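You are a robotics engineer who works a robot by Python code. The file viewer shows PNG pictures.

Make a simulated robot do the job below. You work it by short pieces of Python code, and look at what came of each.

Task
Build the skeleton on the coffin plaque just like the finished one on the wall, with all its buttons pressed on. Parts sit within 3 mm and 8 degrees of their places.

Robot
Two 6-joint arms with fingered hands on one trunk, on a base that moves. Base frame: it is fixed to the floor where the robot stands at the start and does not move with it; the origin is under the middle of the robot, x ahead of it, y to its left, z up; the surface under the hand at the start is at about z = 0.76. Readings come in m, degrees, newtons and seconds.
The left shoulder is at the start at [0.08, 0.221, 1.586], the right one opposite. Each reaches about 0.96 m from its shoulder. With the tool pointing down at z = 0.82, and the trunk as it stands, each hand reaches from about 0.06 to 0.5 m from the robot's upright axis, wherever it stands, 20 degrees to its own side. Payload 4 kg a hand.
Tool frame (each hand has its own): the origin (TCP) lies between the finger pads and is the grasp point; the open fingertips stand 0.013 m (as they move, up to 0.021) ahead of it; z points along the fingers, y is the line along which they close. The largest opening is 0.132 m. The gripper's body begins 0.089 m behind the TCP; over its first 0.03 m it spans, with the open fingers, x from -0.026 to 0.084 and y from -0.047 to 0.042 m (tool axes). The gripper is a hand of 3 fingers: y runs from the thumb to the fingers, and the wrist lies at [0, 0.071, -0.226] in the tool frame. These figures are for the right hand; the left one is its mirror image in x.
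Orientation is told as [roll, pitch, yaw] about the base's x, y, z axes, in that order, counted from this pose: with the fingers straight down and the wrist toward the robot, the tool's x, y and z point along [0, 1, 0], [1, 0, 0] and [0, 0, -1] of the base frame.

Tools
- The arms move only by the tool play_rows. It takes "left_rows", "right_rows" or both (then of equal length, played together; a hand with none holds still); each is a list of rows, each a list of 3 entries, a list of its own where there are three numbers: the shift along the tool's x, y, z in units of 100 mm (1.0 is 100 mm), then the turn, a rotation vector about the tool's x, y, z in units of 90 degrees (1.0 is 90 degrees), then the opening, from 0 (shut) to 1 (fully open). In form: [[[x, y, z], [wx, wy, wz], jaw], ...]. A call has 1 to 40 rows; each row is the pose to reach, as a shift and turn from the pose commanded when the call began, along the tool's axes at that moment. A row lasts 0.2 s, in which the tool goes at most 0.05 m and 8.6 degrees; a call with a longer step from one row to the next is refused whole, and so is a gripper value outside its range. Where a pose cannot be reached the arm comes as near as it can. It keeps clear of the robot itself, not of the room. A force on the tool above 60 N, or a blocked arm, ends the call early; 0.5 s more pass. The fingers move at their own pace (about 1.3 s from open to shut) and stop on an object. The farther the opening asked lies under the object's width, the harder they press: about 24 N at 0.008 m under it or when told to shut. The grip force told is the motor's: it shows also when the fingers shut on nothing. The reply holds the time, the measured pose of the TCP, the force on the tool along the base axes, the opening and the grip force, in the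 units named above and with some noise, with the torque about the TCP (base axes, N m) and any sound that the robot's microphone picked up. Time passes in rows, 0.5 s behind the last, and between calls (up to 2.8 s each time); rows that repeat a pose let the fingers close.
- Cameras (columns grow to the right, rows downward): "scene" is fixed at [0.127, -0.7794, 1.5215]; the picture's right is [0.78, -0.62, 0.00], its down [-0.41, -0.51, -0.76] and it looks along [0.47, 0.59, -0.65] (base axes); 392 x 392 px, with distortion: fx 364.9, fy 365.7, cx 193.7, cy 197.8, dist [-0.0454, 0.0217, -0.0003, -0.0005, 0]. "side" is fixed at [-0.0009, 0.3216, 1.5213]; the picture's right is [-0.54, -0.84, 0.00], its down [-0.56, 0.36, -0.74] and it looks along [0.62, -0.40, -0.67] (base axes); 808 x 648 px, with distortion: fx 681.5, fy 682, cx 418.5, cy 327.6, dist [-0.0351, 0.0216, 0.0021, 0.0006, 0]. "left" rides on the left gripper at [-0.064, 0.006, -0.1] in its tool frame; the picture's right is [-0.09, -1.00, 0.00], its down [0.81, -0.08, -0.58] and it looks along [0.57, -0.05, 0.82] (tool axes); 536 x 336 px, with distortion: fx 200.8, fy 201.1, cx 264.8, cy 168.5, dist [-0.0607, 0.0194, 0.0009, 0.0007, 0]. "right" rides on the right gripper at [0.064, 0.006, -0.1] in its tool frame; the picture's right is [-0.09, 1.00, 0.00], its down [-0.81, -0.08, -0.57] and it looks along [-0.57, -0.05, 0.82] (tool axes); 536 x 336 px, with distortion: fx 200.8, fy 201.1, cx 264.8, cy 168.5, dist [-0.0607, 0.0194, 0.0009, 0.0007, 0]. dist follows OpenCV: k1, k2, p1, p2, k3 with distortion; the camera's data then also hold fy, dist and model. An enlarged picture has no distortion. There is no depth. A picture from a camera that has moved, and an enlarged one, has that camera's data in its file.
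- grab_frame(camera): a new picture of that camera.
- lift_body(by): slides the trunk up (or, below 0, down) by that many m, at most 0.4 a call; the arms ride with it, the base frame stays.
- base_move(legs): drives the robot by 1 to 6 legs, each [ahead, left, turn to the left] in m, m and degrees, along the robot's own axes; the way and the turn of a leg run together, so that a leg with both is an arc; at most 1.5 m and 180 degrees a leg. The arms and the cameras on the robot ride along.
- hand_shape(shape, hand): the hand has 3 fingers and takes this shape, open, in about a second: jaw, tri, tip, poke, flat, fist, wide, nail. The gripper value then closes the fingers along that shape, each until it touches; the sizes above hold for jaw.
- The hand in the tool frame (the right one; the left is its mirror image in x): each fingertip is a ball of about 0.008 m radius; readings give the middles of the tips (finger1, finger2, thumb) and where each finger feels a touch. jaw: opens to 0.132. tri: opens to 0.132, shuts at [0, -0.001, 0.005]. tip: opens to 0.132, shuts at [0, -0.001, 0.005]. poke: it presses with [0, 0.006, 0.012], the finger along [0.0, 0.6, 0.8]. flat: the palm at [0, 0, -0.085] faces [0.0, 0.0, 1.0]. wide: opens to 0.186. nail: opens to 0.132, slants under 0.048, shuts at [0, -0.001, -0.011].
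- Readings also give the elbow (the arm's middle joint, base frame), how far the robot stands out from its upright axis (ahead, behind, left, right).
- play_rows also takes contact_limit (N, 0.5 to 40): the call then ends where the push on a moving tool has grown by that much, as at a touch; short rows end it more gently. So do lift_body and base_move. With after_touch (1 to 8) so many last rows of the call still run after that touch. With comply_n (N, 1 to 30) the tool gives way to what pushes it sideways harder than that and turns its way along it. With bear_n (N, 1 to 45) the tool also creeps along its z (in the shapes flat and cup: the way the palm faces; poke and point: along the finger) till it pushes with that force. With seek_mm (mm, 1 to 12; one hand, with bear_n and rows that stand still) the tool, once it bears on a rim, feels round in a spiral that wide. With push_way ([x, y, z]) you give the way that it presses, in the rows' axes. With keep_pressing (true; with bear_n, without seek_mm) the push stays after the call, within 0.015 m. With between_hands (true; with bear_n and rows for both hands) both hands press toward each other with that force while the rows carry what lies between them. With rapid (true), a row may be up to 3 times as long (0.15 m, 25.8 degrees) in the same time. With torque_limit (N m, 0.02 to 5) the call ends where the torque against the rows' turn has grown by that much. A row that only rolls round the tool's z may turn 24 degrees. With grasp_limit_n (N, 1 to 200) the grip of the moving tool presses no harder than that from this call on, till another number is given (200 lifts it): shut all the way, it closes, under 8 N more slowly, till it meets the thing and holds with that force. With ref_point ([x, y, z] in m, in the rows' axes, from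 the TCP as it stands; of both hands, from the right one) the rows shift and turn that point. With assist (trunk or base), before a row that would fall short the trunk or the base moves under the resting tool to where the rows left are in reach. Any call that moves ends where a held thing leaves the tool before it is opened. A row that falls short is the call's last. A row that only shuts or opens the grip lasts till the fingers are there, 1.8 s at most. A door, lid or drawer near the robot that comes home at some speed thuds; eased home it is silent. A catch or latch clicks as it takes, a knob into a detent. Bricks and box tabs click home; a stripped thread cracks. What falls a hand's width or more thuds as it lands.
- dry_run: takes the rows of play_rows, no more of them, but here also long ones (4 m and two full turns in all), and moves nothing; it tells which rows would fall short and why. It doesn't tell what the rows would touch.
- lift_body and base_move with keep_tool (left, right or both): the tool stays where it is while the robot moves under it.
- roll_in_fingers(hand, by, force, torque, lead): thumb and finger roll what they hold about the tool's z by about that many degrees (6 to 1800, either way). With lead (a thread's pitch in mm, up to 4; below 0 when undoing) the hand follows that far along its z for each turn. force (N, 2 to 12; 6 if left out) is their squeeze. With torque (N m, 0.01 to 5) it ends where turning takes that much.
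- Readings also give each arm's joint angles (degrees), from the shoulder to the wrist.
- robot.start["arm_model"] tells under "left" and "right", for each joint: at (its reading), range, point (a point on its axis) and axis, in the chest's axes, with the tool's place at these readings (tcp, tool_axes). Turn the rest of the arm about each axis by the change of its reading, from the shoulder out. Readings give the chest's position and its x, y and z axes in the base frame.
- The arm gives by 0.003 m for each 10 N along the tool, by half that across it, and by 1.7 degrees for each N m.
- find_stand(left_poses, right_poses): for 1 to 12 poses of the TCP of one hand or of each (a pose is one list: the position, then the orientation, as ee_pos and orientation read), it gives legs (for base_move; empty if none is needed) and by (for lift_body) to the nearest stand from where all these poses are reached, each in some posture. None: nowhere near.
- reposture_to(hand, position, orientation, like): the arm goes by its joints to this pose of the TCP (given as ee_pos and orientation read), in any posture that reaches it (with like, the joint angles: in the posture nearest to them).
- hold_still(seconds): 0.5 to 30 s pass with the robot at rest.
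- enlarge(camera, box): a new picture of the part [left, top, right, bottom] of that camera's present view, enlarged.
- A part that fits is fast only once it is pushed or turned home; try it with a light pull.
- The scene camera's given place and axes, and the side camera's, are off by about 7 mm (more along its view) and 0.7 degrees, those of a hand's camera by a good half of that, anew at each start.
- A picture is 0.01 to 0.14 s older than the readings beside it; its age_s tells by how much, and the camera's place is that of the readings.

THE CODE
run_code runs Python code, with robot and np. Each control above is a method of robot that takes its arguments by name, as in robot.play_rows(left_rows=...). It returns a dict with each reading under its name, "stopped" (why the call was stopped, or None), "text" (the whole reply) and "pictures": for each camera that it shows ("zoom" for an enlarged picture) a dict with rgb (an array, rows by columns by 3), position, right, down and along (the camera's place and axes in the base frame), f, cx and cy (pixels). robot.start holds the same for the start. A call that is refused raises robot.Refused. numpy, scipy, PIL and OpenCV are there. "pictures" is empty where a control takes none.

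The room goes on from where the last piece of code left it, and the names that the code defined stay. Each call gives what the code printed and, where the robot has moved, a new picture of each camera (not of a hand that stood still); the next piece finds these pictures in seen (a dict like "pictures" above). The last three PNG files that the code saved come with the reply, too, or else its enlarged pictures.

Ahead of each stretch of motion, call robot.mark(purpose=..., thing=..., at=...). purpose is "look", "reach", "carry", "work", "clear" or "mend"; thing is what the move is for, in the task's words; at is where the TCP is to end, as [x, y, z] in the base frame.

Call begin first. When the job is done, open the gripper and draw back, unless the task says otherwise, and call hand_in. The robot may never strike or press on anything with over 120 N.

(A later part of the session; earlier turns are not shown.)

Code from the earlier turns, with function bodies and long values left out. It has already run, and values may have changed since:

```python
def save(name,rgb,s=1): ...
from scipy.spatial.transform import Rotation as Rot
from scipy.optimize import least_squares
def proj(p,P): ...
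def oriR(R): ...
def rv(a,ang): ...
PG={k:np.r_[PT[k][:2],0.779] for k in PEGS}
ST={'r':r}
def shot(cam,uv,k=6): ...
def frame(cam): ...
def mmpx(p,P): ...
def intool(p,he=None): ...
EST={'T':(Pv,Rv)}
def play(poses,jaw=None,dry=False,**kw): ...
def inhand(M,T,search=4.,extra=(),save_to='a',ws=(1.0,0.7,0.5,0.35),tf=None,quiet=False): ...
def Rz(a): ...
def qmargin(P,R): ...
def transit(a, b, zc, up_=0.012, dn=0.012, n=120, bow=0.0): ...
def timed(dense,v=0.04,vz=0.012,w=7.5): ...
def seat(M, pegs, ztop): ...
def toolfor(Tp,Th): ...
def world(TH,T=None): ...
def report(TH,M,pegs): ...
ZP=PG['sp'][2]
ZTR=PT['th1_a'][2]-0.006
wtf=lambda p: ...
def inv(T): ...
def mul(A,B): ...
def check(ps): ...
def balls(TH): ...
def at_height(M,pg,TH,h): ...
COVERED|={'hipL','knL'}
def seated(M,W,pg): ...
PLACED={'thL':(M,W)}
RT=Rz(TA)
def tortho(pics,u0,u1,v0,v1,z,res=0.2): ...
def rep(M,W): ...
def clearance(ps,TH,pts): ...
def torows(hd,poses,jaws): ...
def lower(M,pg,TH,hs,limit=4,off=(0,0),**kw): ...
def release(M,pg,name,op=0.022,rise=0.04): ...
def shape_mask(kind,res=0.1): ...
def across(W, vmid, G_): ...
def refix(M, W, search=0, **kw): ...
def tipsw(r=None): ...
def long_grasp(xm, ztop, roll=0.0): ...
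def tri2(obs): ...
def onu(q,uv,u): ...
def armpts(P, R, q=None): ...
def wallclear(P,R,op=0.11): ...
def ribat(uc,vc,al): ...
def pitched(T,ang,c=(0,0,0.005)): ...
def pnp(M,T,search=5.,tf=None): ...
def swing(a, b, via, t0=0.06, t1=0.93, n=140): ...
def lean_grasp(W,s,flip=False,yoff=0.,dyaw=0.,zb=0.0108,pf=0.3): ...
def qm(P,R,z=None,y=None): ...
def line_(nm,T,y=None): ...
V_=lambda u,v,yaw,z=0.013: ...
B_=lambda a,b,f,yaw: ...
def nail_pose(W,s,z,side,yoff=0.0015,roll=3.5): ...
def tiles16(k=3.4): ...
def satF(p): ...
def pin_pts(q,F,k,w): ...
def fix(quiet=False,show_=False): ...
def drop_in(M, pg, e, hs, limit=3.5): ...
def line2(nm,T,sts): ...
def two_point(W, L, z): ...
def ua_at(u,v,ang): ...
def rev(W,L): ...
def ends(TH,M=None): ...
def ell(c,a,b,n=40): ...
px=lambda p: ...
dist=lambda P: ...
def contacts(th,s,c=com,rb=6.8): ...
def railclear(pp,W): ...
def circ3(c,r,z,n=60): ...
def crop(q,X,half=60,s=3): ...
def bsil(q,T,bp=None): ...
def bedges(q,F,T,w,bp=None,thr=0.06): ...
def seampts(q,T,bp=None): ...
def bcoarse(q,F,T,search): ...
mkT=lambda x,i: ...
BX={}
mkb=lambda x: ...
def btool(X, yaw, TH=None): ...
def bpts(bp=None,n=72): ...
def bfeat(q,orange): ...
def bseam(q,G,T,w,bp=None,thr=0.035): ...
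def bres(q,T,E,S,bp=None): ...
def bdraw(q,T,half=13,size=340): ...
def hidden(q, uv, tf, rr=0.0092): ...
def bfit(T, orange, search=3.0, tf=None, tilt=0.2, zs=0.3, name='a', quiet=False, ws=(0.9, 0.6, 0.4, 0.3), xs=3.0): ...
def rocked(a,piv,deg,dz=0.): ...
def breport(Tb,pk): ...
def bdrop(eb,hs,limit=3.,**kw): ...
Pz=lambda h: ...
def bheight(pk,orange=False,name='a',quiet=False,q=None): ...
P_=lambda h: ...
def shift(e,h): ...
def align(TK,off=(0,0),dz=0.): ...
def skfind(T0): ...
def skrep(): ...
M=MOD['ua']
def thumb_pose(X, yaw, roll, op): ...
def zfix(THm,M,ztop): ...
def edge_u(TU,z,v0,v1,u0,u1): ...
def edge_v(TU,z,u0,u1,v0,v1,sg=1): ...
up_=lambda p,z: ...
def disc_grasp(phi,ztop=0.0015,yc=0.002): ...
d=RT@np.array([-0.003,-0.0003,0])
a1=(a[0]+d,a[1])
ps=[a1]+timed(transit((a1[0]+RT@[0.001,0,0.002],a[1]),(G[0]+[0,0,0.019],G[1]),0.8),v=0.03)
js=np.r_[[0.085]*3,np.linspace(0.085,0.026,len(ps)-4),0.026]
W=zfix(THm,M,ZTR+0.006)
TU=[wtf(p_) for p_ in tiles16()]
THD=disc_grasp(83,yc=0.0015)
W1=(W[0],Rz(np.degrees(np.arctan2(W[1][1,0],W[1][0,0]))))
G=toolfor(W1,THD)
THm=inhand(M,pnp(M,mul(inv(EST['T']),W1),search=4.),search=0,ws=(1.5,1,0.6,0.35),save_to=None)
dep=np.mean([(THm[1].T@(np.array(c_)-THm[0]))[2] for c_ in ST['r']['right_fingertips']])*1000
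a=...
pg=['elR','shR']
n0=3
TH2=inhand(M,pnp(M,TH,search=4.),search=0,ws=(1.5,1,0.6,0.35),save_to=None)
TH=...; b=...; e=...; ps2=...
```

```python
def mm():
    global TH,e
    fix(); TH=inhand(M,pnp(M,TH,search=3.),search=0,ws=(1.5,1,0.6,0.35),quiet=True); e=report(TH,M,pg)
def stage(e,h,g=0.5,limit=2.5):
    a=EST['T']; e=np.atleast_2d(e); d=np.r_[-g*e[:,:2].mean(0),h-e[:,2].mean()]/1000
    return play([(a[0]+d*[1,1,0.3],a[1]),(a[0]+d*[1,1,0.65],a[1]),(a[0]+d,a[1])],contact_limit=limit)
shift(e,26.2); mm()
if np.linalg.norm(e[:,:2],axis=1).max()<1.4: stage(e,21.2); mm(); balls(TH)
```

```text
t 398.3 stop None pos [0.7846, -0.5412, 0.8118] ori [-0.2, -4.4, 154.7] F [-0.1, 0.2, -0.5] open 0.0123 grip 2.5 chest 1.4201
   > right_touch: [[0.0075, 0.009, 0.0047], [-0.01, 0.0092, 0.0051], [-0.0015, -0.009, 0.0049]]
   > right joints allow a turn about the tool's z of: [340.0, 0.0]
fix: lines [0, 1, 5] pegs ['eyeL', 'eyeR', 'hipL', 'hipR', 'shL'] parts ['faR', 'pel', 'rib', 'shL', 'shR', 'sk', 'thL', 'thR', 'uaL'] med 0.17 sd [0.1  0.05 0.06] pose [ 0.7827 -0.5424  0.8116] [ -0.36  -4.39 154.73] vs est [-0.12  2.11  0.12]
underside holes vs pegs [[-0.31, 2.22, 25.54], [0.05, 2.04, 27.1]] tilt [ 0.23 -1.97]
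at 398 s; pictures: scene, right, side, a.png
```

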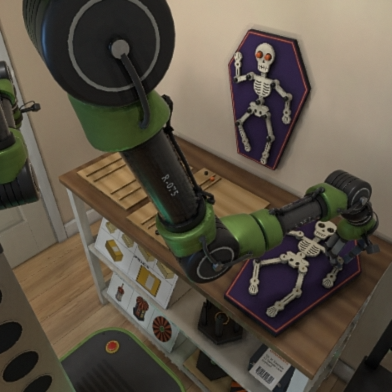

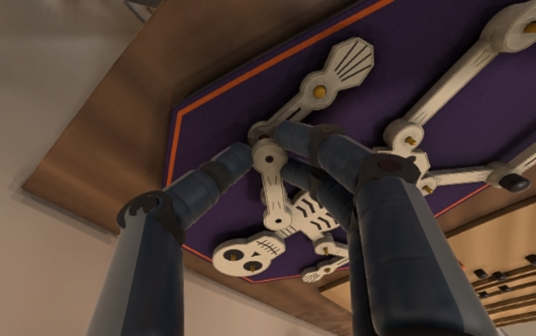

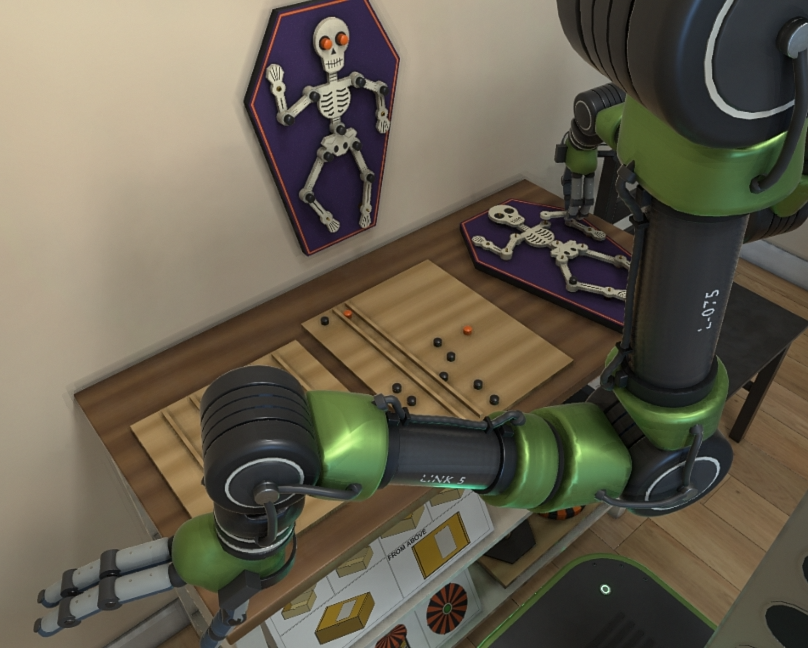

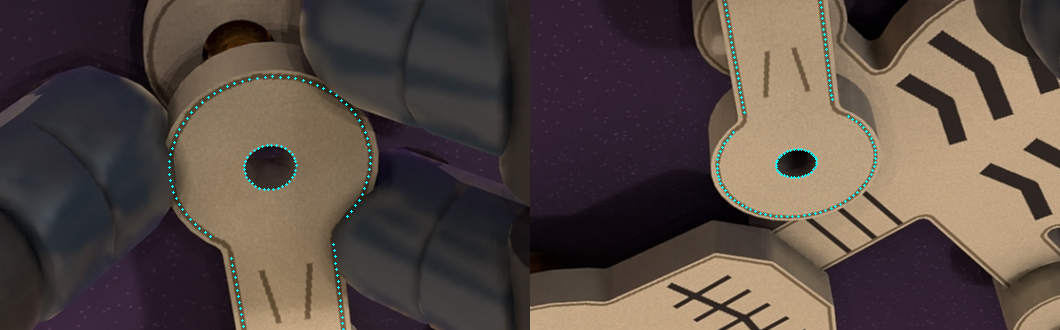

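```python
class Aim:
    # the arm's small moves scatter, so aim by the mean of all errors seen here
    def __init__(s,e): s.c=np.zeros(3); s.b=[np.atleast_2d(e).mean(0)]
    def seen(s,e): s.b.append(np.atleast_2d(e).mean(0)-s.c)
    def step(s,h):
        w=np.ones(len(s.b)); w[-1]=1.6; m=np.average(s.b,0,w); d=np.r_[0,0,h]-m-s.c; s.c=s.c+d; return d/1000
def aimed(A_,h,limit=None,n=2,**kw):
    a=EST['T']; d=A_.step(h); fr={1:[1],2:[0.5,1],3:[0.3,0.65,1]}[n]
    return play([(a[0]+d*[1,1,f],a[1]) for f in fr],**(dict(contact_limit=limit) if limit else {}),**kw)
A_=Aim([0.155,-1.355,31.42]); A_.c=np.array([-0.155,1.355,26.2-31.42]); A_.seen(e)
aimed(A_,25.2,n=1); mm(); A_.seen(e)
if np.linalg.norm(e[:,:2],axis=1).max()<1.4: aimed(A_,21.2,2.5,3); mm(); balls(TH)
```

```text
t 398.8 stop None pos [0.7841, -0.5443, 0.8108] ori [-0.2, -4.4, 154.7] F [0.9, -0.5, -0.4] open 0.0123 grip 3.0 chest 1.4201
   > right_touch: [[0.0071, 0.0092, 0.0048], [-0.0091, 0.0086, 0.0048], [-0.0008, -0.0094, 0.0058]]
   > right joints allow a turn about the tool's z of: [340.0, 0.0]
fix: lines [0, 1] pegs ['eyeL', 'eyeR', 'hipL', 'hipR', 'shL'] parts ['faR', 'pel', 'rib', 'shL', 'shR', 'sk', 'thL', 'thR', 'uaL'] med 0.17 sd [0.1  0.05 0.06] pose [ 0.7826 -0.5431  0.8107] [ -0.37  -4.38 154.71] vs est [-0.2   0.52  0.16]
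underside holes vs pegs [[-0.42, 1.44, 24.62], [-0.04, 1.25, 26.21]] tilt [ 0.22 -1.98]
at 399 s; pictures: scene, side, a.png
```

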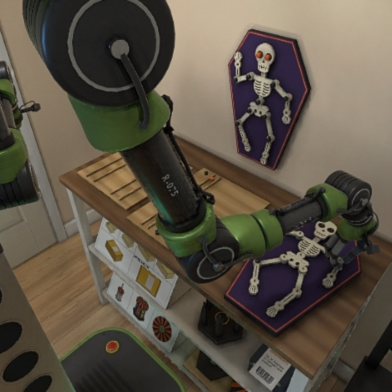

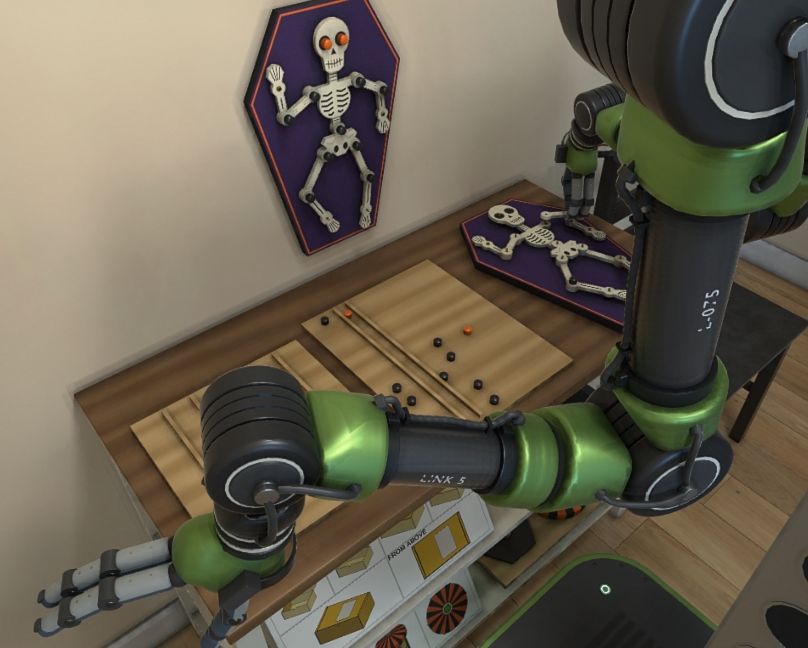

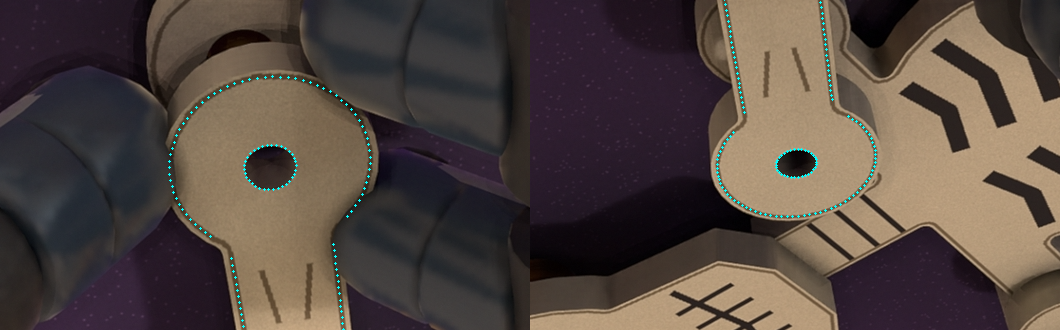

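```python
stage(e,21.6,g=0.82); mm(); balls(TH); ends(TH)
```

```text
t 400.2 stop stopped in row 3 (right hand): the force on the tool changed by as much as was asked; the commanded pose now lies on the row's line, as far along as the tool got pos [0.7834, -0.5446, 0.8068] ori [-0.2, -4.4, 154.7] F [1.5, -0.7, -1.5] open 0.0126 grip 2.6 chest 1.42
   > right_touch: [[0.0071, 0.0072, 0.0054], [-0.0074, 0.009, 0.004], [-0.0015, -0.0091, 0.0049]]
   > right joints allow a turn about the tool's z of: [340.0, 0.0]
   > stopped in row 3 (right hand): the force on the tool changed by as much as was asked; the commanded pose now lies on the row's line, as far along as the tool got
fix: lines [0, 1] pegs ['eyeL', 'eyeR', 'hipL', 'hipR', 'shL'] parts ['faR', 'pel', 'rib', 'shL', 'shR', 'sk', 'thL', 'thR', 'uaL'] med 0.17 sd [0.09 0.05 0.06] pose [ 0.782  -0.544   0.8072] [ -0.39  -4.39 154.71] vs est [ 0.13 -0.57  0.52]
underside holes vs pegs [[-0.41, 0.33, 21.42], [-0.32, 0.29, 21.85]] tilt [ 1.91 -1.3 ]
balls in part [[-13.1, 13.4, -3.5], [11.0, 12.7, -2.9], [-2.8, -16.3, -2.3]]
holes in tool [[-1.86, 0.85, 1.96], [-53.79, 3.44, 2.08]]
at 400 s; pictures: scene, right, side, a.png
```

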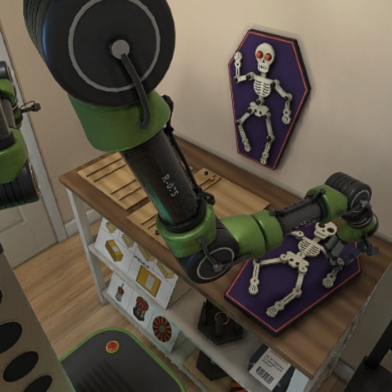

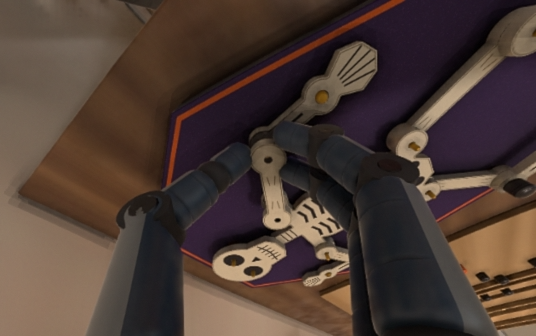

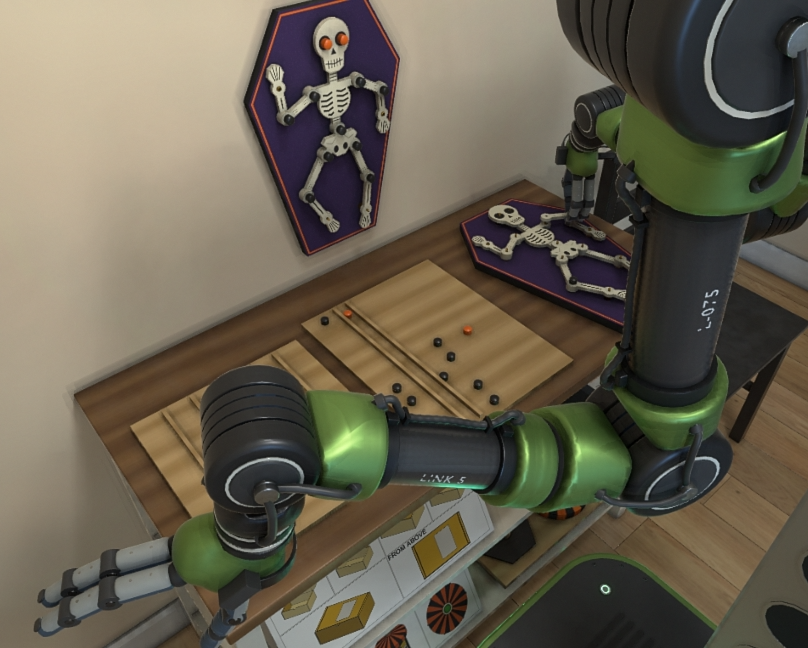

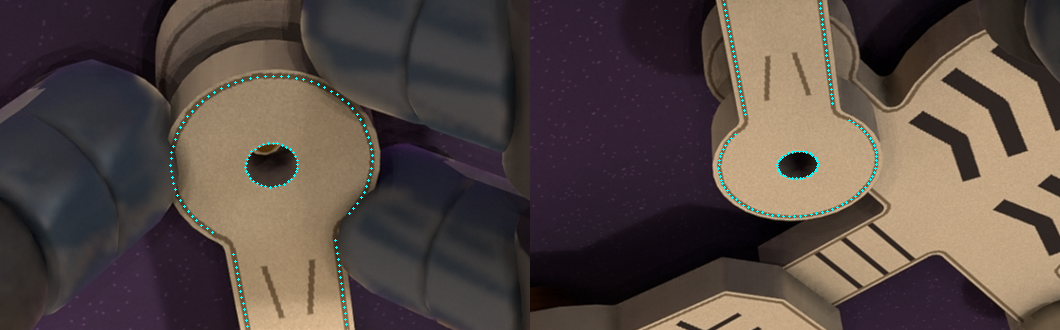

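```python
a=EST['T']; d=np.array([0.0006,-0.0003,-0.0042]); play([(a[0]+d*[1,1,f],a[1]) for f in (0.35,0.7,1)],contact_limit=4); mm()
if e[:,2].max()<20.5:
    a=EST['T']; robot.mark(purpose='clear',thing='upper arm bone',at=(a[0]+[0,0,0.04]).tolist())
    play([(a[0]+[0,0,z*0.04],a[1]) for z in (0,0.05,0.3,0.65,0.92,1.0)],jaw=[0.024]*6,grasp_limit_n=200)
    COVERED.update(pg); fix(); Wn=inhand(M,seat(M,pg,ZP+0.01715),search=0,tf=wtf,ws=(1.5,1.0,0.7,0.5,0.35)); seated(M,Wn,pg)
```

```text
t 401.2 stop None pos [0.7837, -0.5458, 0.805] ori [-0.2, -4.4, 154.7] F [0.5, 1.2, 0.5] open 0.0127 grip 2.6 chest 1.4201
   > right_touch: [[0.0073, 0.0095, 0.0047], [-0.0089, 0.0089, 0.0052], [-0.001, -0.0081, 0.0051]]
   > right joints allow a turn about the tool's z of: [340.0, 0.0]
fix: lines [0, 1] pegs ['elR', 'eyeL', 'eyeR', 'hipL', 'hipR', 'shL'] parts ['faR', 'pel', 'rib', 'shL', 'shR', 'sk', 'thL', 'thR', 'uaL'] med 0.17 sd [0.08 0.05 0.06] pose [ 0.7822 -0.5449  0.805 ] [ -0.37  -4.42 154.72] vs est [-0.44 -0.54  1.98]
underside holes vs pegs [[-0.49, -0.21, 19.4], [-0.3, -0.31, 20.87]] tilt [ 1.69 -2.46]
at 401 s; pictures: scene, side, a.png
```

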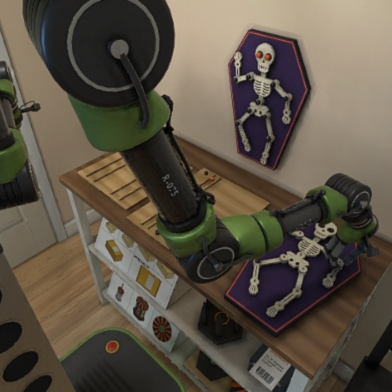

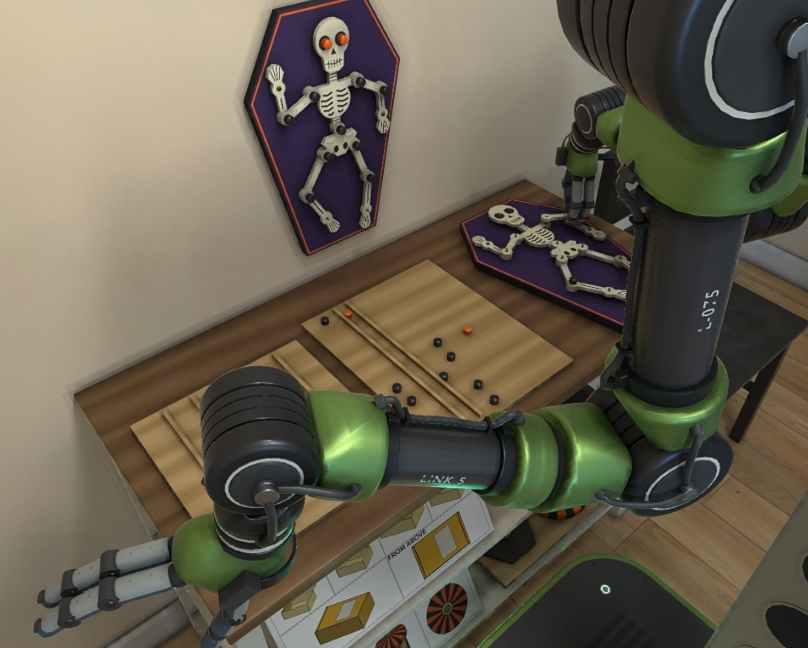

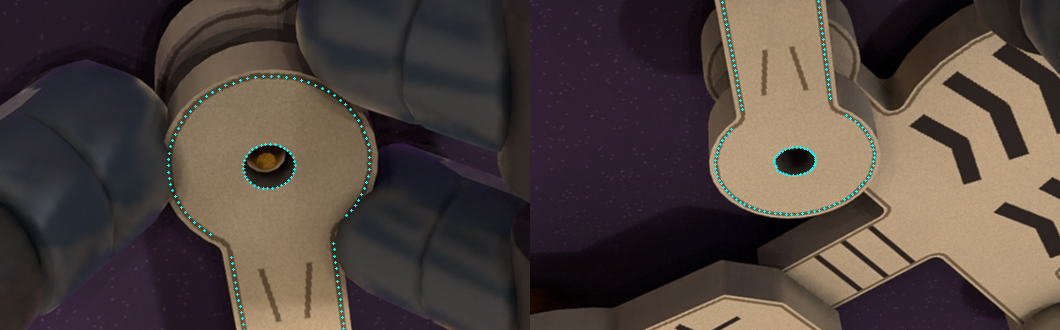

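```python
a=EST['T']; play([(a[0]+[0.0002,0,z],a[1]) for z in (-0.0015,-0.0026)],contact_limit=4); mm()
if e[:,2].max()<20.5:
    a=EST['T']; robot.mark(purpose='clear',thing='upper arm bone',at=(a[0]+[0,0,0.04]).tolist())
    play([(a[0]+[0,0,z*0.04],a[1]) for z in (0,0.05,0.3,0.65,0.92,1.0)],jaw=[0.024]*6,grasp_limit_n=200)
    COVERED.update(pg); fix(); Wn=inhand(M,seat(M,pg,ZP+0.01715),search=0,tf=wtf,ws=(1.5,1.0,0.7,0.5,0.35)); seated(M,Wn,pg)
```

```text
t 401.9 stop None pos [0.7856, -0.5465, 0.8031] ori [-0.2, -4.4, 154.7] F [1.5, 1.8, 0.8] open 0.0127 grip 2.8 chest 1.4201
   > right_touch: [[0.0068, 0.0087, 0.005], [-0.0096, 0.0089, 0.005], [-0.0015, -0.009, 0.0039]]
   > right joints allow a turn about the tool's z of: [340.0, 0.0]
fix: lines [0, 1] pegs ['elR', 'eyeL', 'eyeR', 'hipL', 'hipR', 'shL'] parts ['faR', 'pel', 'rib', 'shL', 'shR', 'sk', 'thL', 'thR', 'uaL'] med 0.18 sd [0.08 0.05 0.06] pose [ 0.7826 -0.5452  0.8032] [ -0.4   -4.37 154.71] vs est [ 0.19 -0.34  0.81]
underside holes vs pegs [[-0.12, -0.32, 17.64], [-0.01, -0.4, 19.28]] tilt [ 1.3  -2.49]
t 404.2 stop None pos [0.7834, -0.5461, 0.8435] ori [-0.2, -4.4, 154.7] F [-0.2, 0.7, 0.6] open 0.0229 grip 0.2 chest 1.4201
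   > right joints allow a turn about the tool's z of: [110.0, 0.0]
fix: lines [0, 1] pegs ['elL', 'elR', 'eyeL', 'eyeR', 'hipR', 'knR', 'shL', 'shR'] parts ['faR', 'pel', 'rib', 'shL', 'shR', 'sk', 'thL', 'thR', 'uaL'] med 0.17 sd [0.09 0.07 0.07] pose [ 0.7811 -0.5442  0.8426] [ -0.26  -4.29 154.7 ] vs est [-1.44  1.03 -0.62]
fit n 265 inl 0.99 med 0.17 sd mm [0.02 0.06 0.11] deg [0.11 0.2  0.02]
centre [ 791.71 -518.36  795.03] up (deg) [-0.28 -0.13] axis 68.0
SEATED? underside holes vs pegs [[-0.12, -0.37, 10.99], [-0.42, -0.26, 11.19]] tilt [-0.28 -0.13]
at 404 s; pictures: scene, right, side, a.png
```

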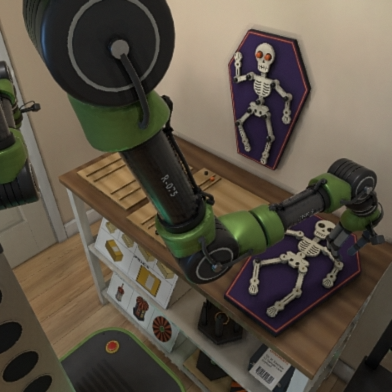

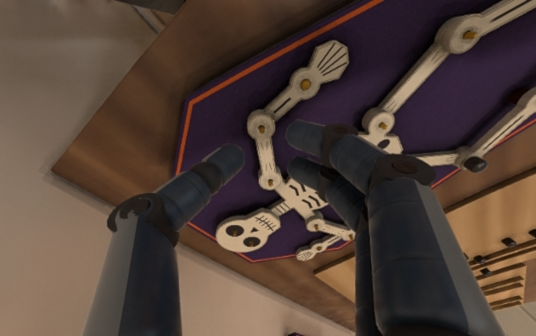

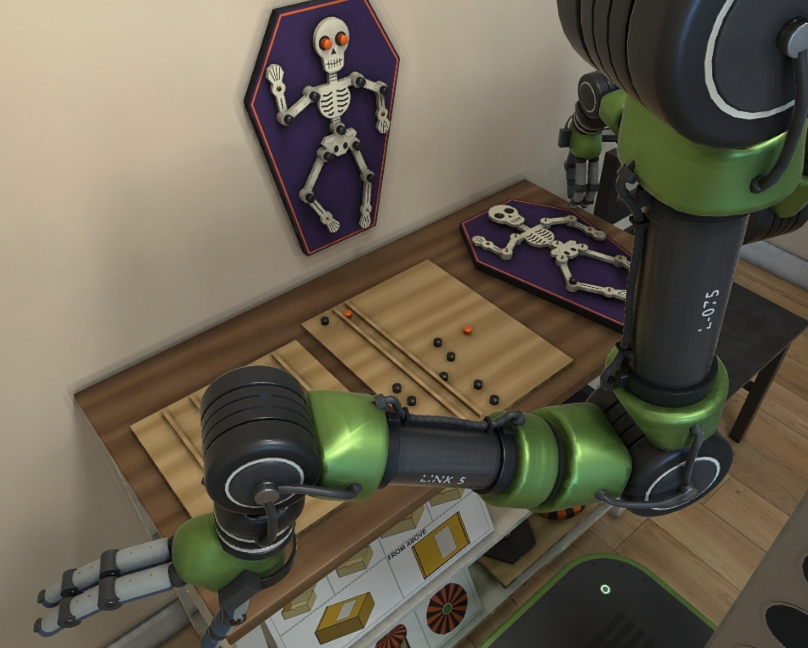

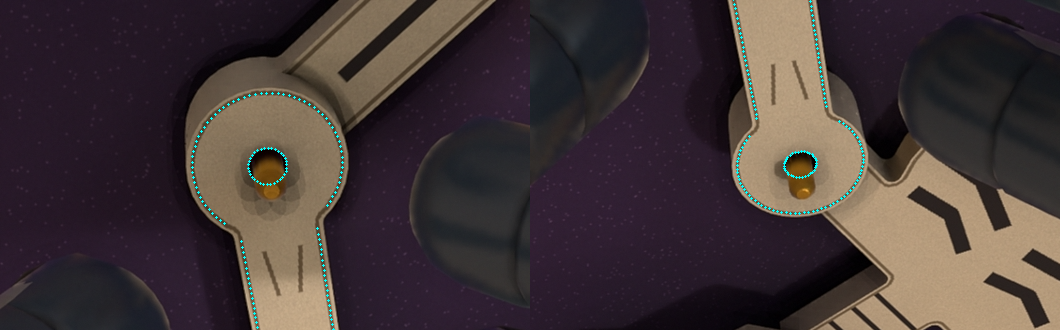

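```python
PLACED['uaR']=(M,Wn)
RB=rv([1,0,0],np.radians(1.3))@np.diag([1.,-1,-1]); THB=(np.array([0.0005,0.0021,0.0148]),RB)
def bname(bk): return 'orange button' if bk[0]=='o' else 'black button'
def bsee(bk,search=6.,name='a'):
    Tb=bfit(mul(inv(EST['T']),(BX[bk],np.eye(3))),bk[0]=='o',search=search,zs=3.,name=None,quiet=True); Tb=bfit(Tb,bk[0]=='o',search=0,zs=3.,name=name)
    d=BX[bk]-world(Tb)[0]; print('hand is off by',np.round(d*1000,2)); EST['T']=(EST['T'][0]+d,EST['T'][1]); return Tb
def bhover(bk,yaw,pre=(),jpre=(),op=0.017):
    G=btool(BX[bk],yaw); hov=(G[0]+[0,0,0.017],G[1]); a=pre[-1] if len(pre) else EST['T']
    ps=list(pre)+timed(transit(a,hov,0.832),v=0.046); check(ps); robot.mark(purpose='reach',thing=bname(bk),at=G[0].tolist())
    play(ps,jaw=list(jpre)+[op]*(len(ps)-len(jpre)),grasp_limit_n=200); return bsee(bk)
def bgrab(bk,yaw):
    G=btool(BX[bk],yaw); G=(G[0],EST['T'][1])
    play([(G[0]+[0,0,z],G[1]) for z in (0.011,0.005,0.002)],contact_limit=3)
    a=EST['T']; play([a]*4,jaw=[0.017,0.017,0,0],bear_n=2.5,grasp_limit_n=1.6)
    Tb=bfit(THB,bk[0]=='o',search=3.,zs=2.,tilt=2,name=None,quiet=True); Tb=bfit(Tb,bk[0]=='o',search=0,zs=2.,tilt=2); balls(Tb); return Tb
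bk,pk,yw,yp='b1','shR',172.,120.
Tb=bhover(bk,yw)
```

```text
rows 13 margin 10.1 end 45.7 max tilt 4.2 | every row is in reach
t 407.9 stop None pos [0.6533, -0.1409, 0.8005] ori [0.1, -1.5, 172.1] F [0.3, 0.6, 0.1] open 0.0172 grip 0.0 chest 1.4207
   > right joints allow a turn about the tool's z of: [80.0, -40.0]
button: score 0 edge 59 seam 55 inl 0.96 base [-1.51  3.24 31.5 ] axis [-0.   1.3] sd [0.04 0.15 0.32 0.17 0.19]
hand is off by [ 1.22 -2.2  -0.33]
at 408 s; pictures: scene, right, side, a.png
```

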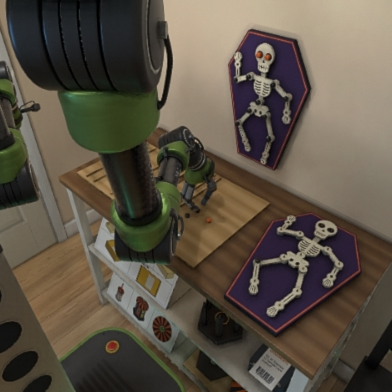

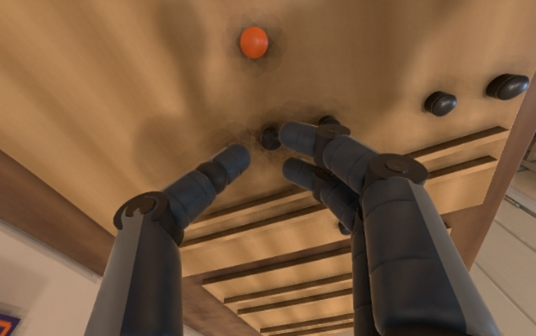

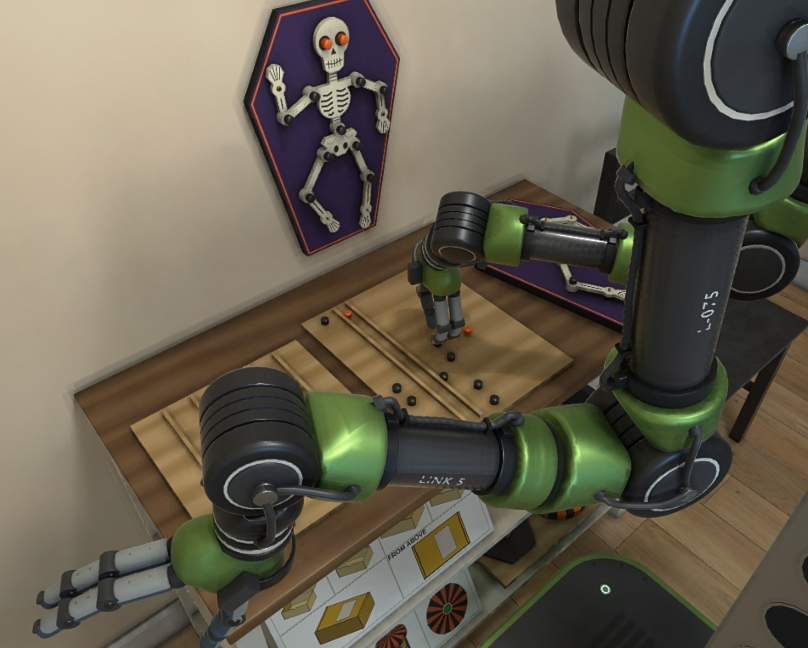

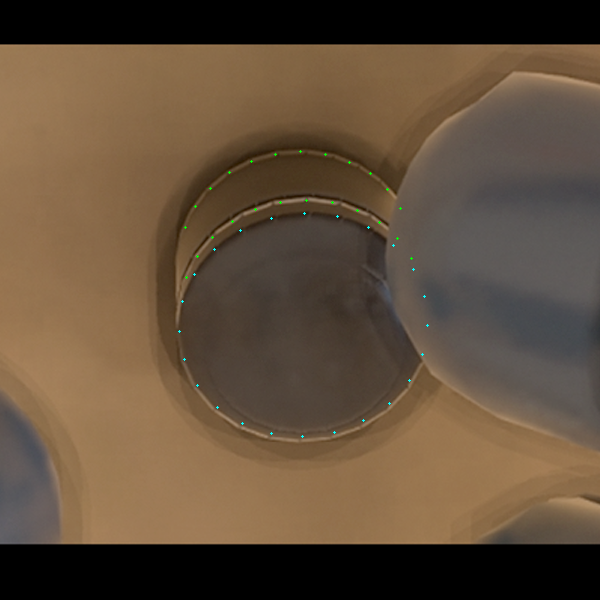

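```python
Tb=bgrab(bk,yw)
robot.mark(purpose='carry',thing=bname(bk),at=btool(PG[pk]+[0,0,0.018],yp)[0].tolist())
a=EST['T']; play([(a[0]+[0,0,z],a[1]) for z in (0.002,0.004)])
Tb=bfit(Tb,False,search=2.,zs=2.,tilt=5,name=None,quiet=True); Tb=bfit(Tb,False,search=0,zs=2.,tilt=5,name=None); balls(Tb)
a=EST['T']; play([(a[0]+[0,0,z],a[1]) for z in (0.002,0.004)])
Tb=bfit(Tb,False,search=2.,zs=2.,tilt=5,name=None,quiet=True); Tb=bfit(Tb,False,search=0,zs=2.,tilt=5,name='b'); balls(Tb)
```

```text
t 409.3 stop None pos [0.6514, -0.1378, 0.7835] ori [0.1, -1.5, 172.1] F [0.6, 1.2, -0.3] open 0.0172 grip 0.1 chest 1.4207
   > right joints allow a turn about the tool's z of: [90.0, -40.0]
t 411.1 stop None pos [0.6515, -0.1377, 0.7839] ori [0.1, -1.5, 172.1] F [1.3, 0.1, 1.3] open 0.0039 grip 1.2 chest 1.4207
   > left_mean force: [-0.04, -0.05, 0.28]
   > right_mean force: [0.5, -0.25, 2.1]
   > right_touch: [[0.0064, 0.0088, 0.0057], [-0.0054, 0.0065, 0.006], [-0.0002, -0.0076, 0.0095]]
   > right joints allow a turn about the tool's z of: [90.0, -40.0]
button: score 0 edge 32 seam 34 inl 0.94 base [-0.05  2.8  15.79] axis [-0.   1.3] sd [0.26 0.05 0.5  0.96 0.51]
balls in part [[11.9, -9.4, 11.2], [-11.6, -4.7, 11.1], [-0.0, 14.5, 11.0]]
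t 411.9 stop None pos [0.6513, -0.1385, 0.7877] ori [0.1, -1.5, 172.1] F [0.5, 0.1, 0.1] open 0.0034 grip 1.9 chest 1.4207
   > right_touch: [[0.0062, 0.0081, 0.0069], [-0.0049, 0.0056, 0.0058], [0.0, -0.0028, 0.0051]]
   > right joints allow a turn about the tool's z of: [90.0, -40.0]
button: score 0 edge 31 seam 36 inl 1.0 base [-0.78  2.83 15.83] axis [5.4 2.8] sd [0.18 0.04 0.43 1.03 0.59]
balls in part [[11.9, -8.9, 12.4], [-11.9, -4.3, 10.2], [-0.4, 14.9, 10.6]]
t 412.7 stop None pos [0.6522, -0.1386, 0.7905] ori [0.1, -1.5, 172.1] F [-0.1, -0.6, 0.3] open 0.0034 grip 1.6 chest 1.4207
   > right_touch: [[0.0058, 0.0074, 0.0066], [-0.0051, 0.0064, 0.0059], [0.001, -0.0022, 0.0057]]
   > right joints allow a turn about the tool's z of: [90.0, -40.0]
button: score 0 edge 32 seam 37 inl 0.99 base [-0.65  2.85 15.57] axis [5.4 2.9] sd [0.18 0.04 0.44 1.05 0.6 ]
balls in part [[11.8, -8.9, 12.1], [-12.0, -4.3, 9.9], [-0.5, 14.9, 10.3]]
at 413 s; pictures: scene, right, side, a.png, b.png
```

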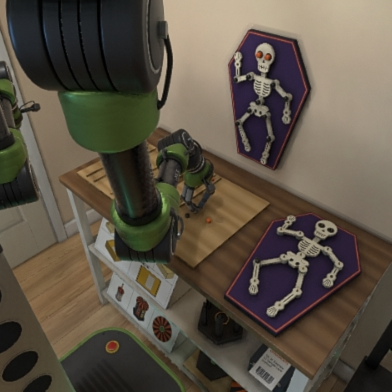

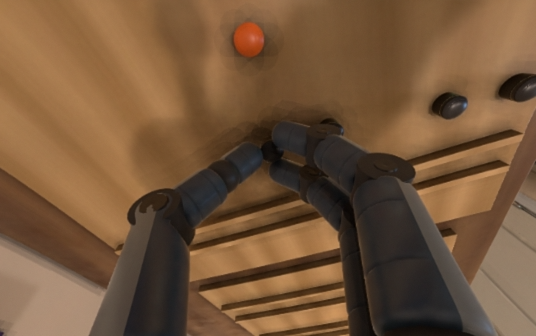

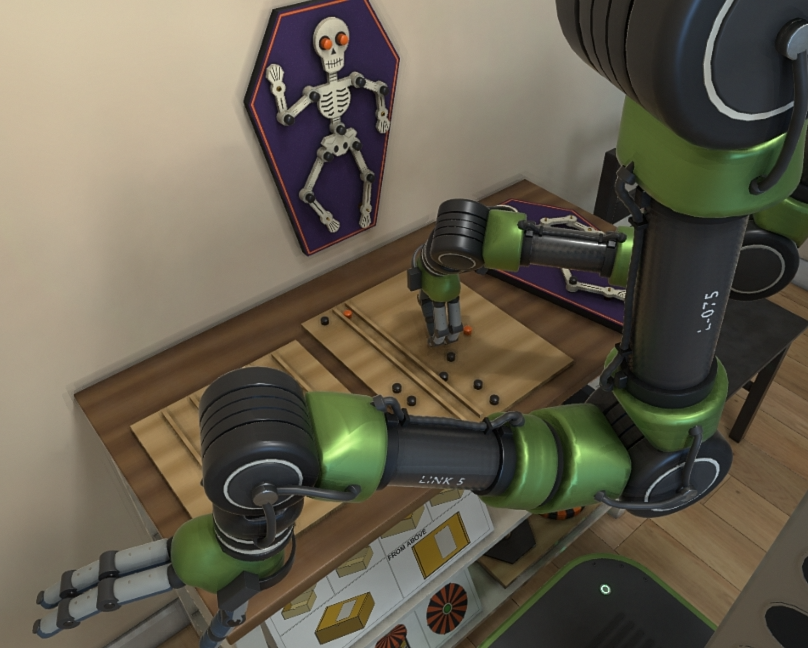

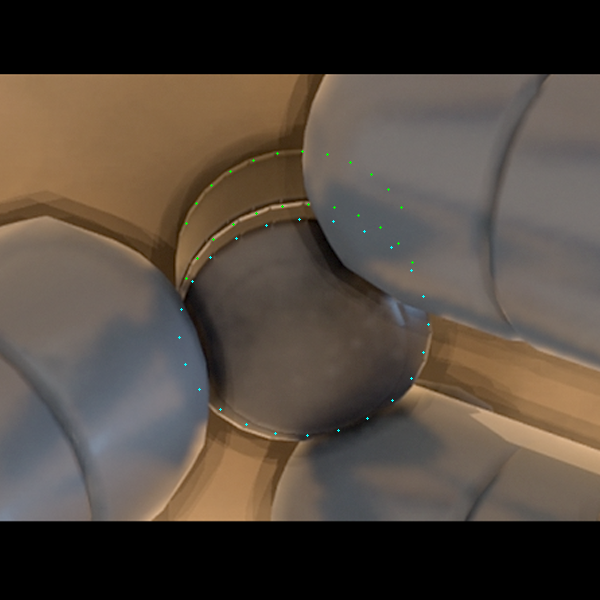

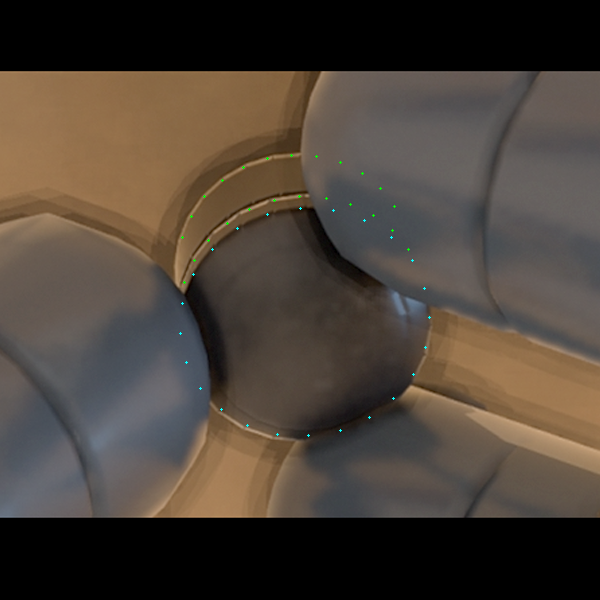

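```python
def bridge(T,name='a',xs=1.5,zs=0.4,tilt=2.):
    # in-hand pose over the plaque, from the seam and base lines only (the cap's colour edge is unsure there)
    fq=intool(frame('right')); q=intool(shot('right',proj(fq,T[0]+T[1][:,2]*0.005)[0],k=8)); G=q['rgb'][...,1].astype(float)
    c0=np.array([0,0,0.006]); mk=lambda x:(lambda R:(T[0]+T[1]@c0+T[1]@x[:3]/1000-R@c0,R))(T[1]@Rot.from_rotvec(np.radians([x[3],x[4],0])).as_matrix()); x=np.zeros(5)
    for w in (0.8,0.5,0.3):
        S=bseam(q,G,mk(x),w); m=~hidden(q,S[2],intool,0.0084); S=tuple(v[m] for v in S); s=mmpx(q,T[0])
        def res(x):
            U=mk(x); r_=((proj(q,U[0]+S[0]@U[1].T)-S[2])*S[1]).sum(1)*s/0.08; return np.r_[np.sign(r_)*np.sqrt(np.log1p(r_**2))*0.5,x[:2]/xs,x[2]/zs,x[3:]/tilt]
        so=least_squares(res,x); x=so.x
    U=mk(x); print('ridge fit n',len(S[0]),'inl',round((np.abs(so.fun[:-5])<0.55).mean(),2),'base',np.round(U[0]*1000,2),'axis',np.round(np.degrees(U[1][:2,2]),1),'change',np.round(x,2))
    if name: save(name,bdraw(q,U,half=17,size=600))
    return U
def bcarry(Tb,pk,yp):
    b=btool(PG[pk]+[0,0,0.0305],yp,Tb); a=EST['T']; zc=b[0][2]+0.008
    ps=timed(transit(a,b,zc),v=0.042); check(ps); robot.mark(purpose='carry',thing=bname(bk),at=(b[0]-[0,0,0.0125]).tolist())
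    play(ps); fix(); Tb=bridge(Tb); return Tb,breport(Tb,pk)
Tb,eb=bcarry(Tb,pk,yp)
```

```text
rows 15 margin 36.3 end 38.5 max tilt 6.2 | every row is in reach
t 416.8 stop None pos [0.8073, -0.4985, 0.8209] ori [5.7, -2.8, 119.7] F [-0.3, 0.7, 0.0] open 0.0037 grip 2.0 chest 1.4203
   > right_touch: [[0.006, 0.008, 0.0082], [-0.0065, 0.0064, 0.006], [0.0001, -0.0028, 0.0063]]
   > right joints allow a turn about the tool's z of: [90.0, -40.0]
fix: lines [0, 1, 3, 4, 5] pegs ['elL', 'elR', 'eyeL', 'eyeR', 'sp'] parts ['faR', 'pel', 'sk', 'uaL', 'uaR'] med 0.17 sd [0.06 0.05 0.03] pose [ 0.804  -0.4976  0.8207] [  5.7   -2.73 119.72] vs est [-0.4  -0.9  -3.14]
ridge fit n 35 inl 1.0 base [-0.81  2.87 15.56] axis [6.2 2.9] change [-0.09 -0.02 -0.   -0.01  0.72]
button base vs pin [-0.3  -0.85 27.36] tilt [-0.5 -0.1]
at 417 s; pictures: scene, right, side, a.png
```

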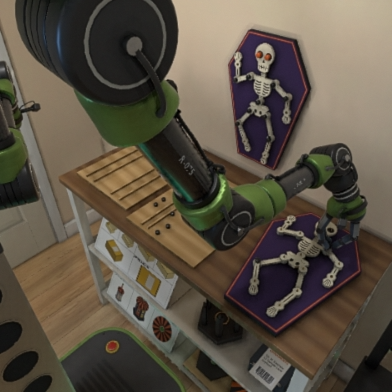

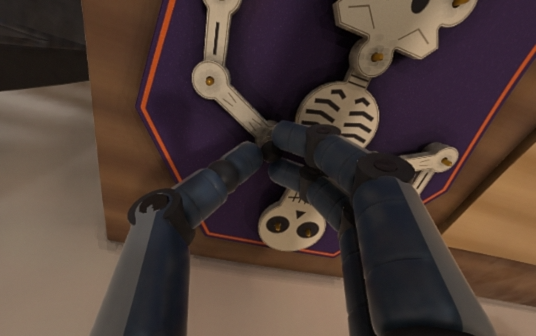

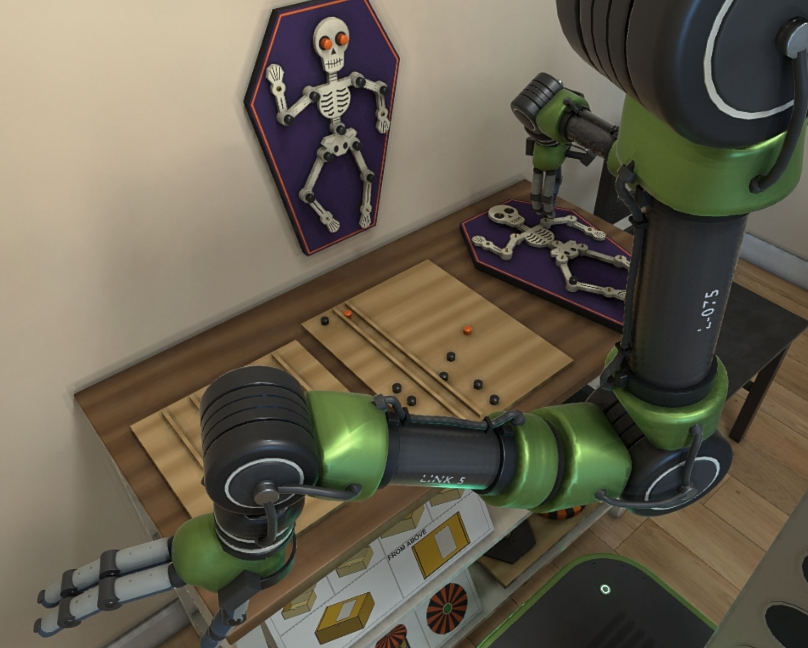

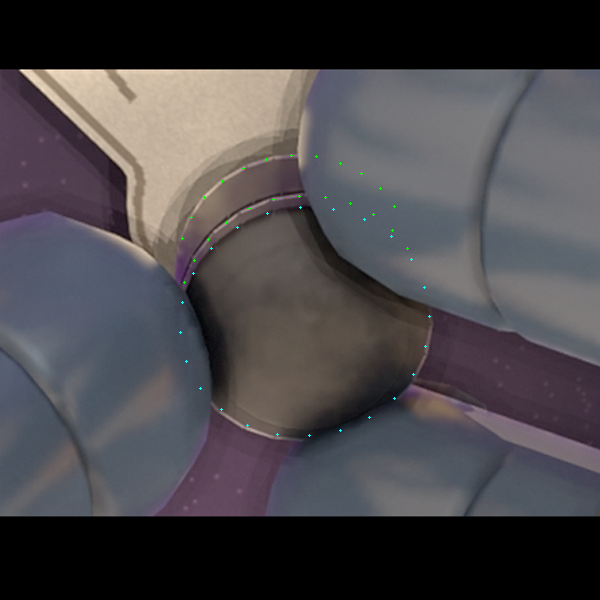

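```python
def bm(name='a'):
    global Tb,eb
    fix(quiet=True); Tb=bridge(Tb,name=name,zs=1.2,tilt=3.); eb=breport(Tb,pk)
stage(eb,21.3,g=0.75); bm()
```

```text
t 418.0 stop None pos [0.8064, -0.4957, 0.8162] ori [5.7, -2.8, 119.7] F [0.5, 0.0, 1.1] open 0.0037 grip 1.2 chest 1.4203
   > right_touch: [[0.0066, 0.0077, 0.0061], [-0.0061, 0.0056, 0.0053], [0.0001, -0.0028, 0.0061]]
   > right joints allow a turn about the tool's z of: [90.0, -40.0]
ridge fit n 35 inl 1.0 base [-0.54  2.89 15.43] axis [3.6 4. ] change [-0.01 -0.12  0.15  1.12 -2.61]
button base vs pin [-0.5   1.72 23.05] tilt [1.2 2.1]
at 418 s; pictures: scene, right, side, a.png
```

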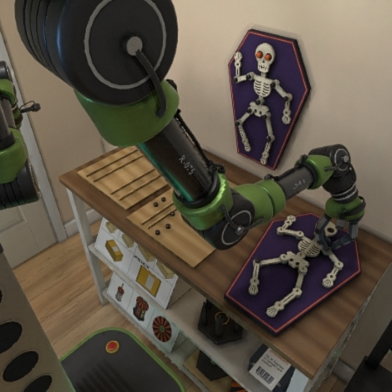

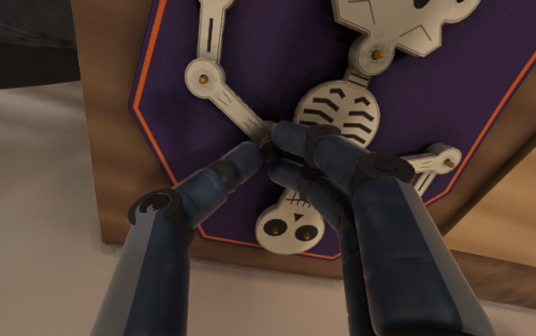

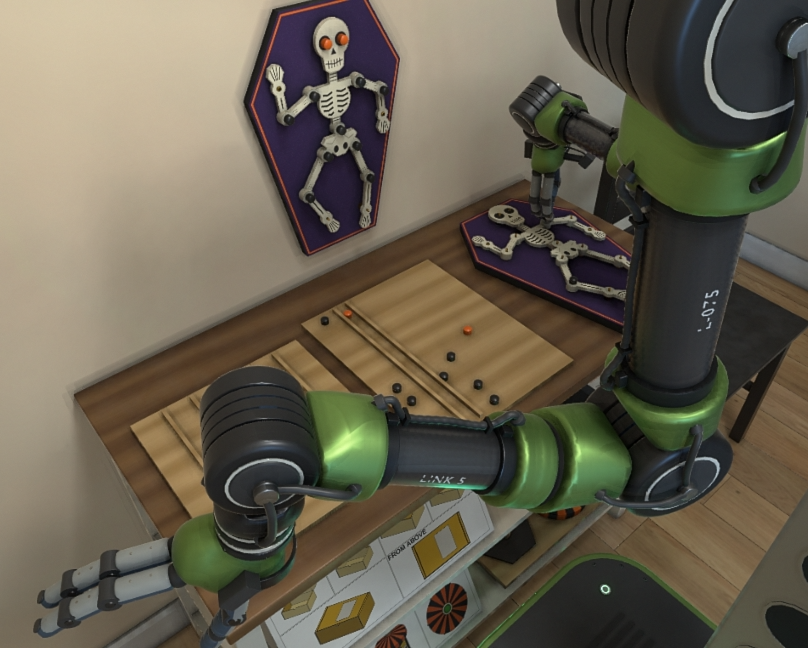

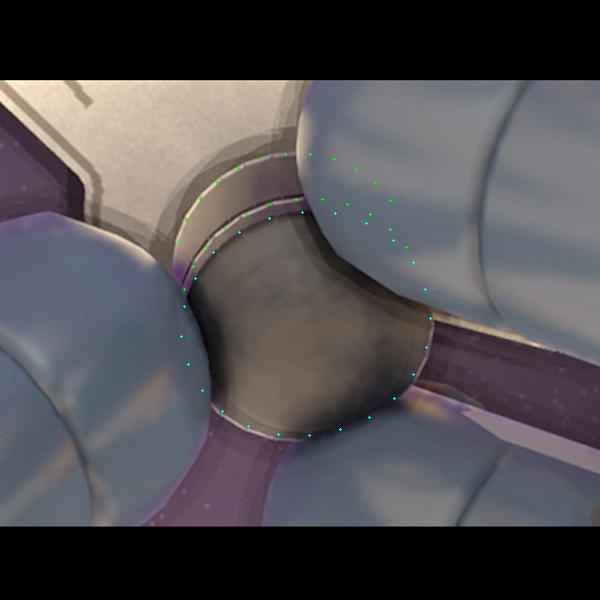

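```python
def reseat(eb,g=0.85,dz=(0.6,0.,-1.0,-2.0)):
    a=EST['T']; d=np.r_[-g*eb[:2],0]/1000
    return play([(a[0]+d*(0.6 if i==0 else 1)+[0,0,z/1000],a[1]) for i,z in enumerate(dz)],contact_limit=3)
reseat(eb); bm()
```

```text
t 419.1 stop None pos [0.8059, -0.4974, 0.8147] ori [5.8, -3.0, 119.6] F [-0.9, 0.5, 0.9] open 0.0037 grip 1.3 chest 1.4203
   > right_touch: [[0.0064, 0.0079, 0.0072], [-0.0055, 0.0063, 0.0055], [-0.0005, -0.0033, 0.0055]]
   > right joints allow a turn about the tool's z of: [80.0, -40.0]
ridge fit n 35 inl 1.0 base [-0.67  2.77 15.48] axis [5.6 4.2] change [ 0.08  0.08 -0.06  0.25  2.03]
button base vs pin [ 0.21  0.54 21.56] tilt [-0.6  1.3]
at 419 s; pictures: scene, side, a.png
```

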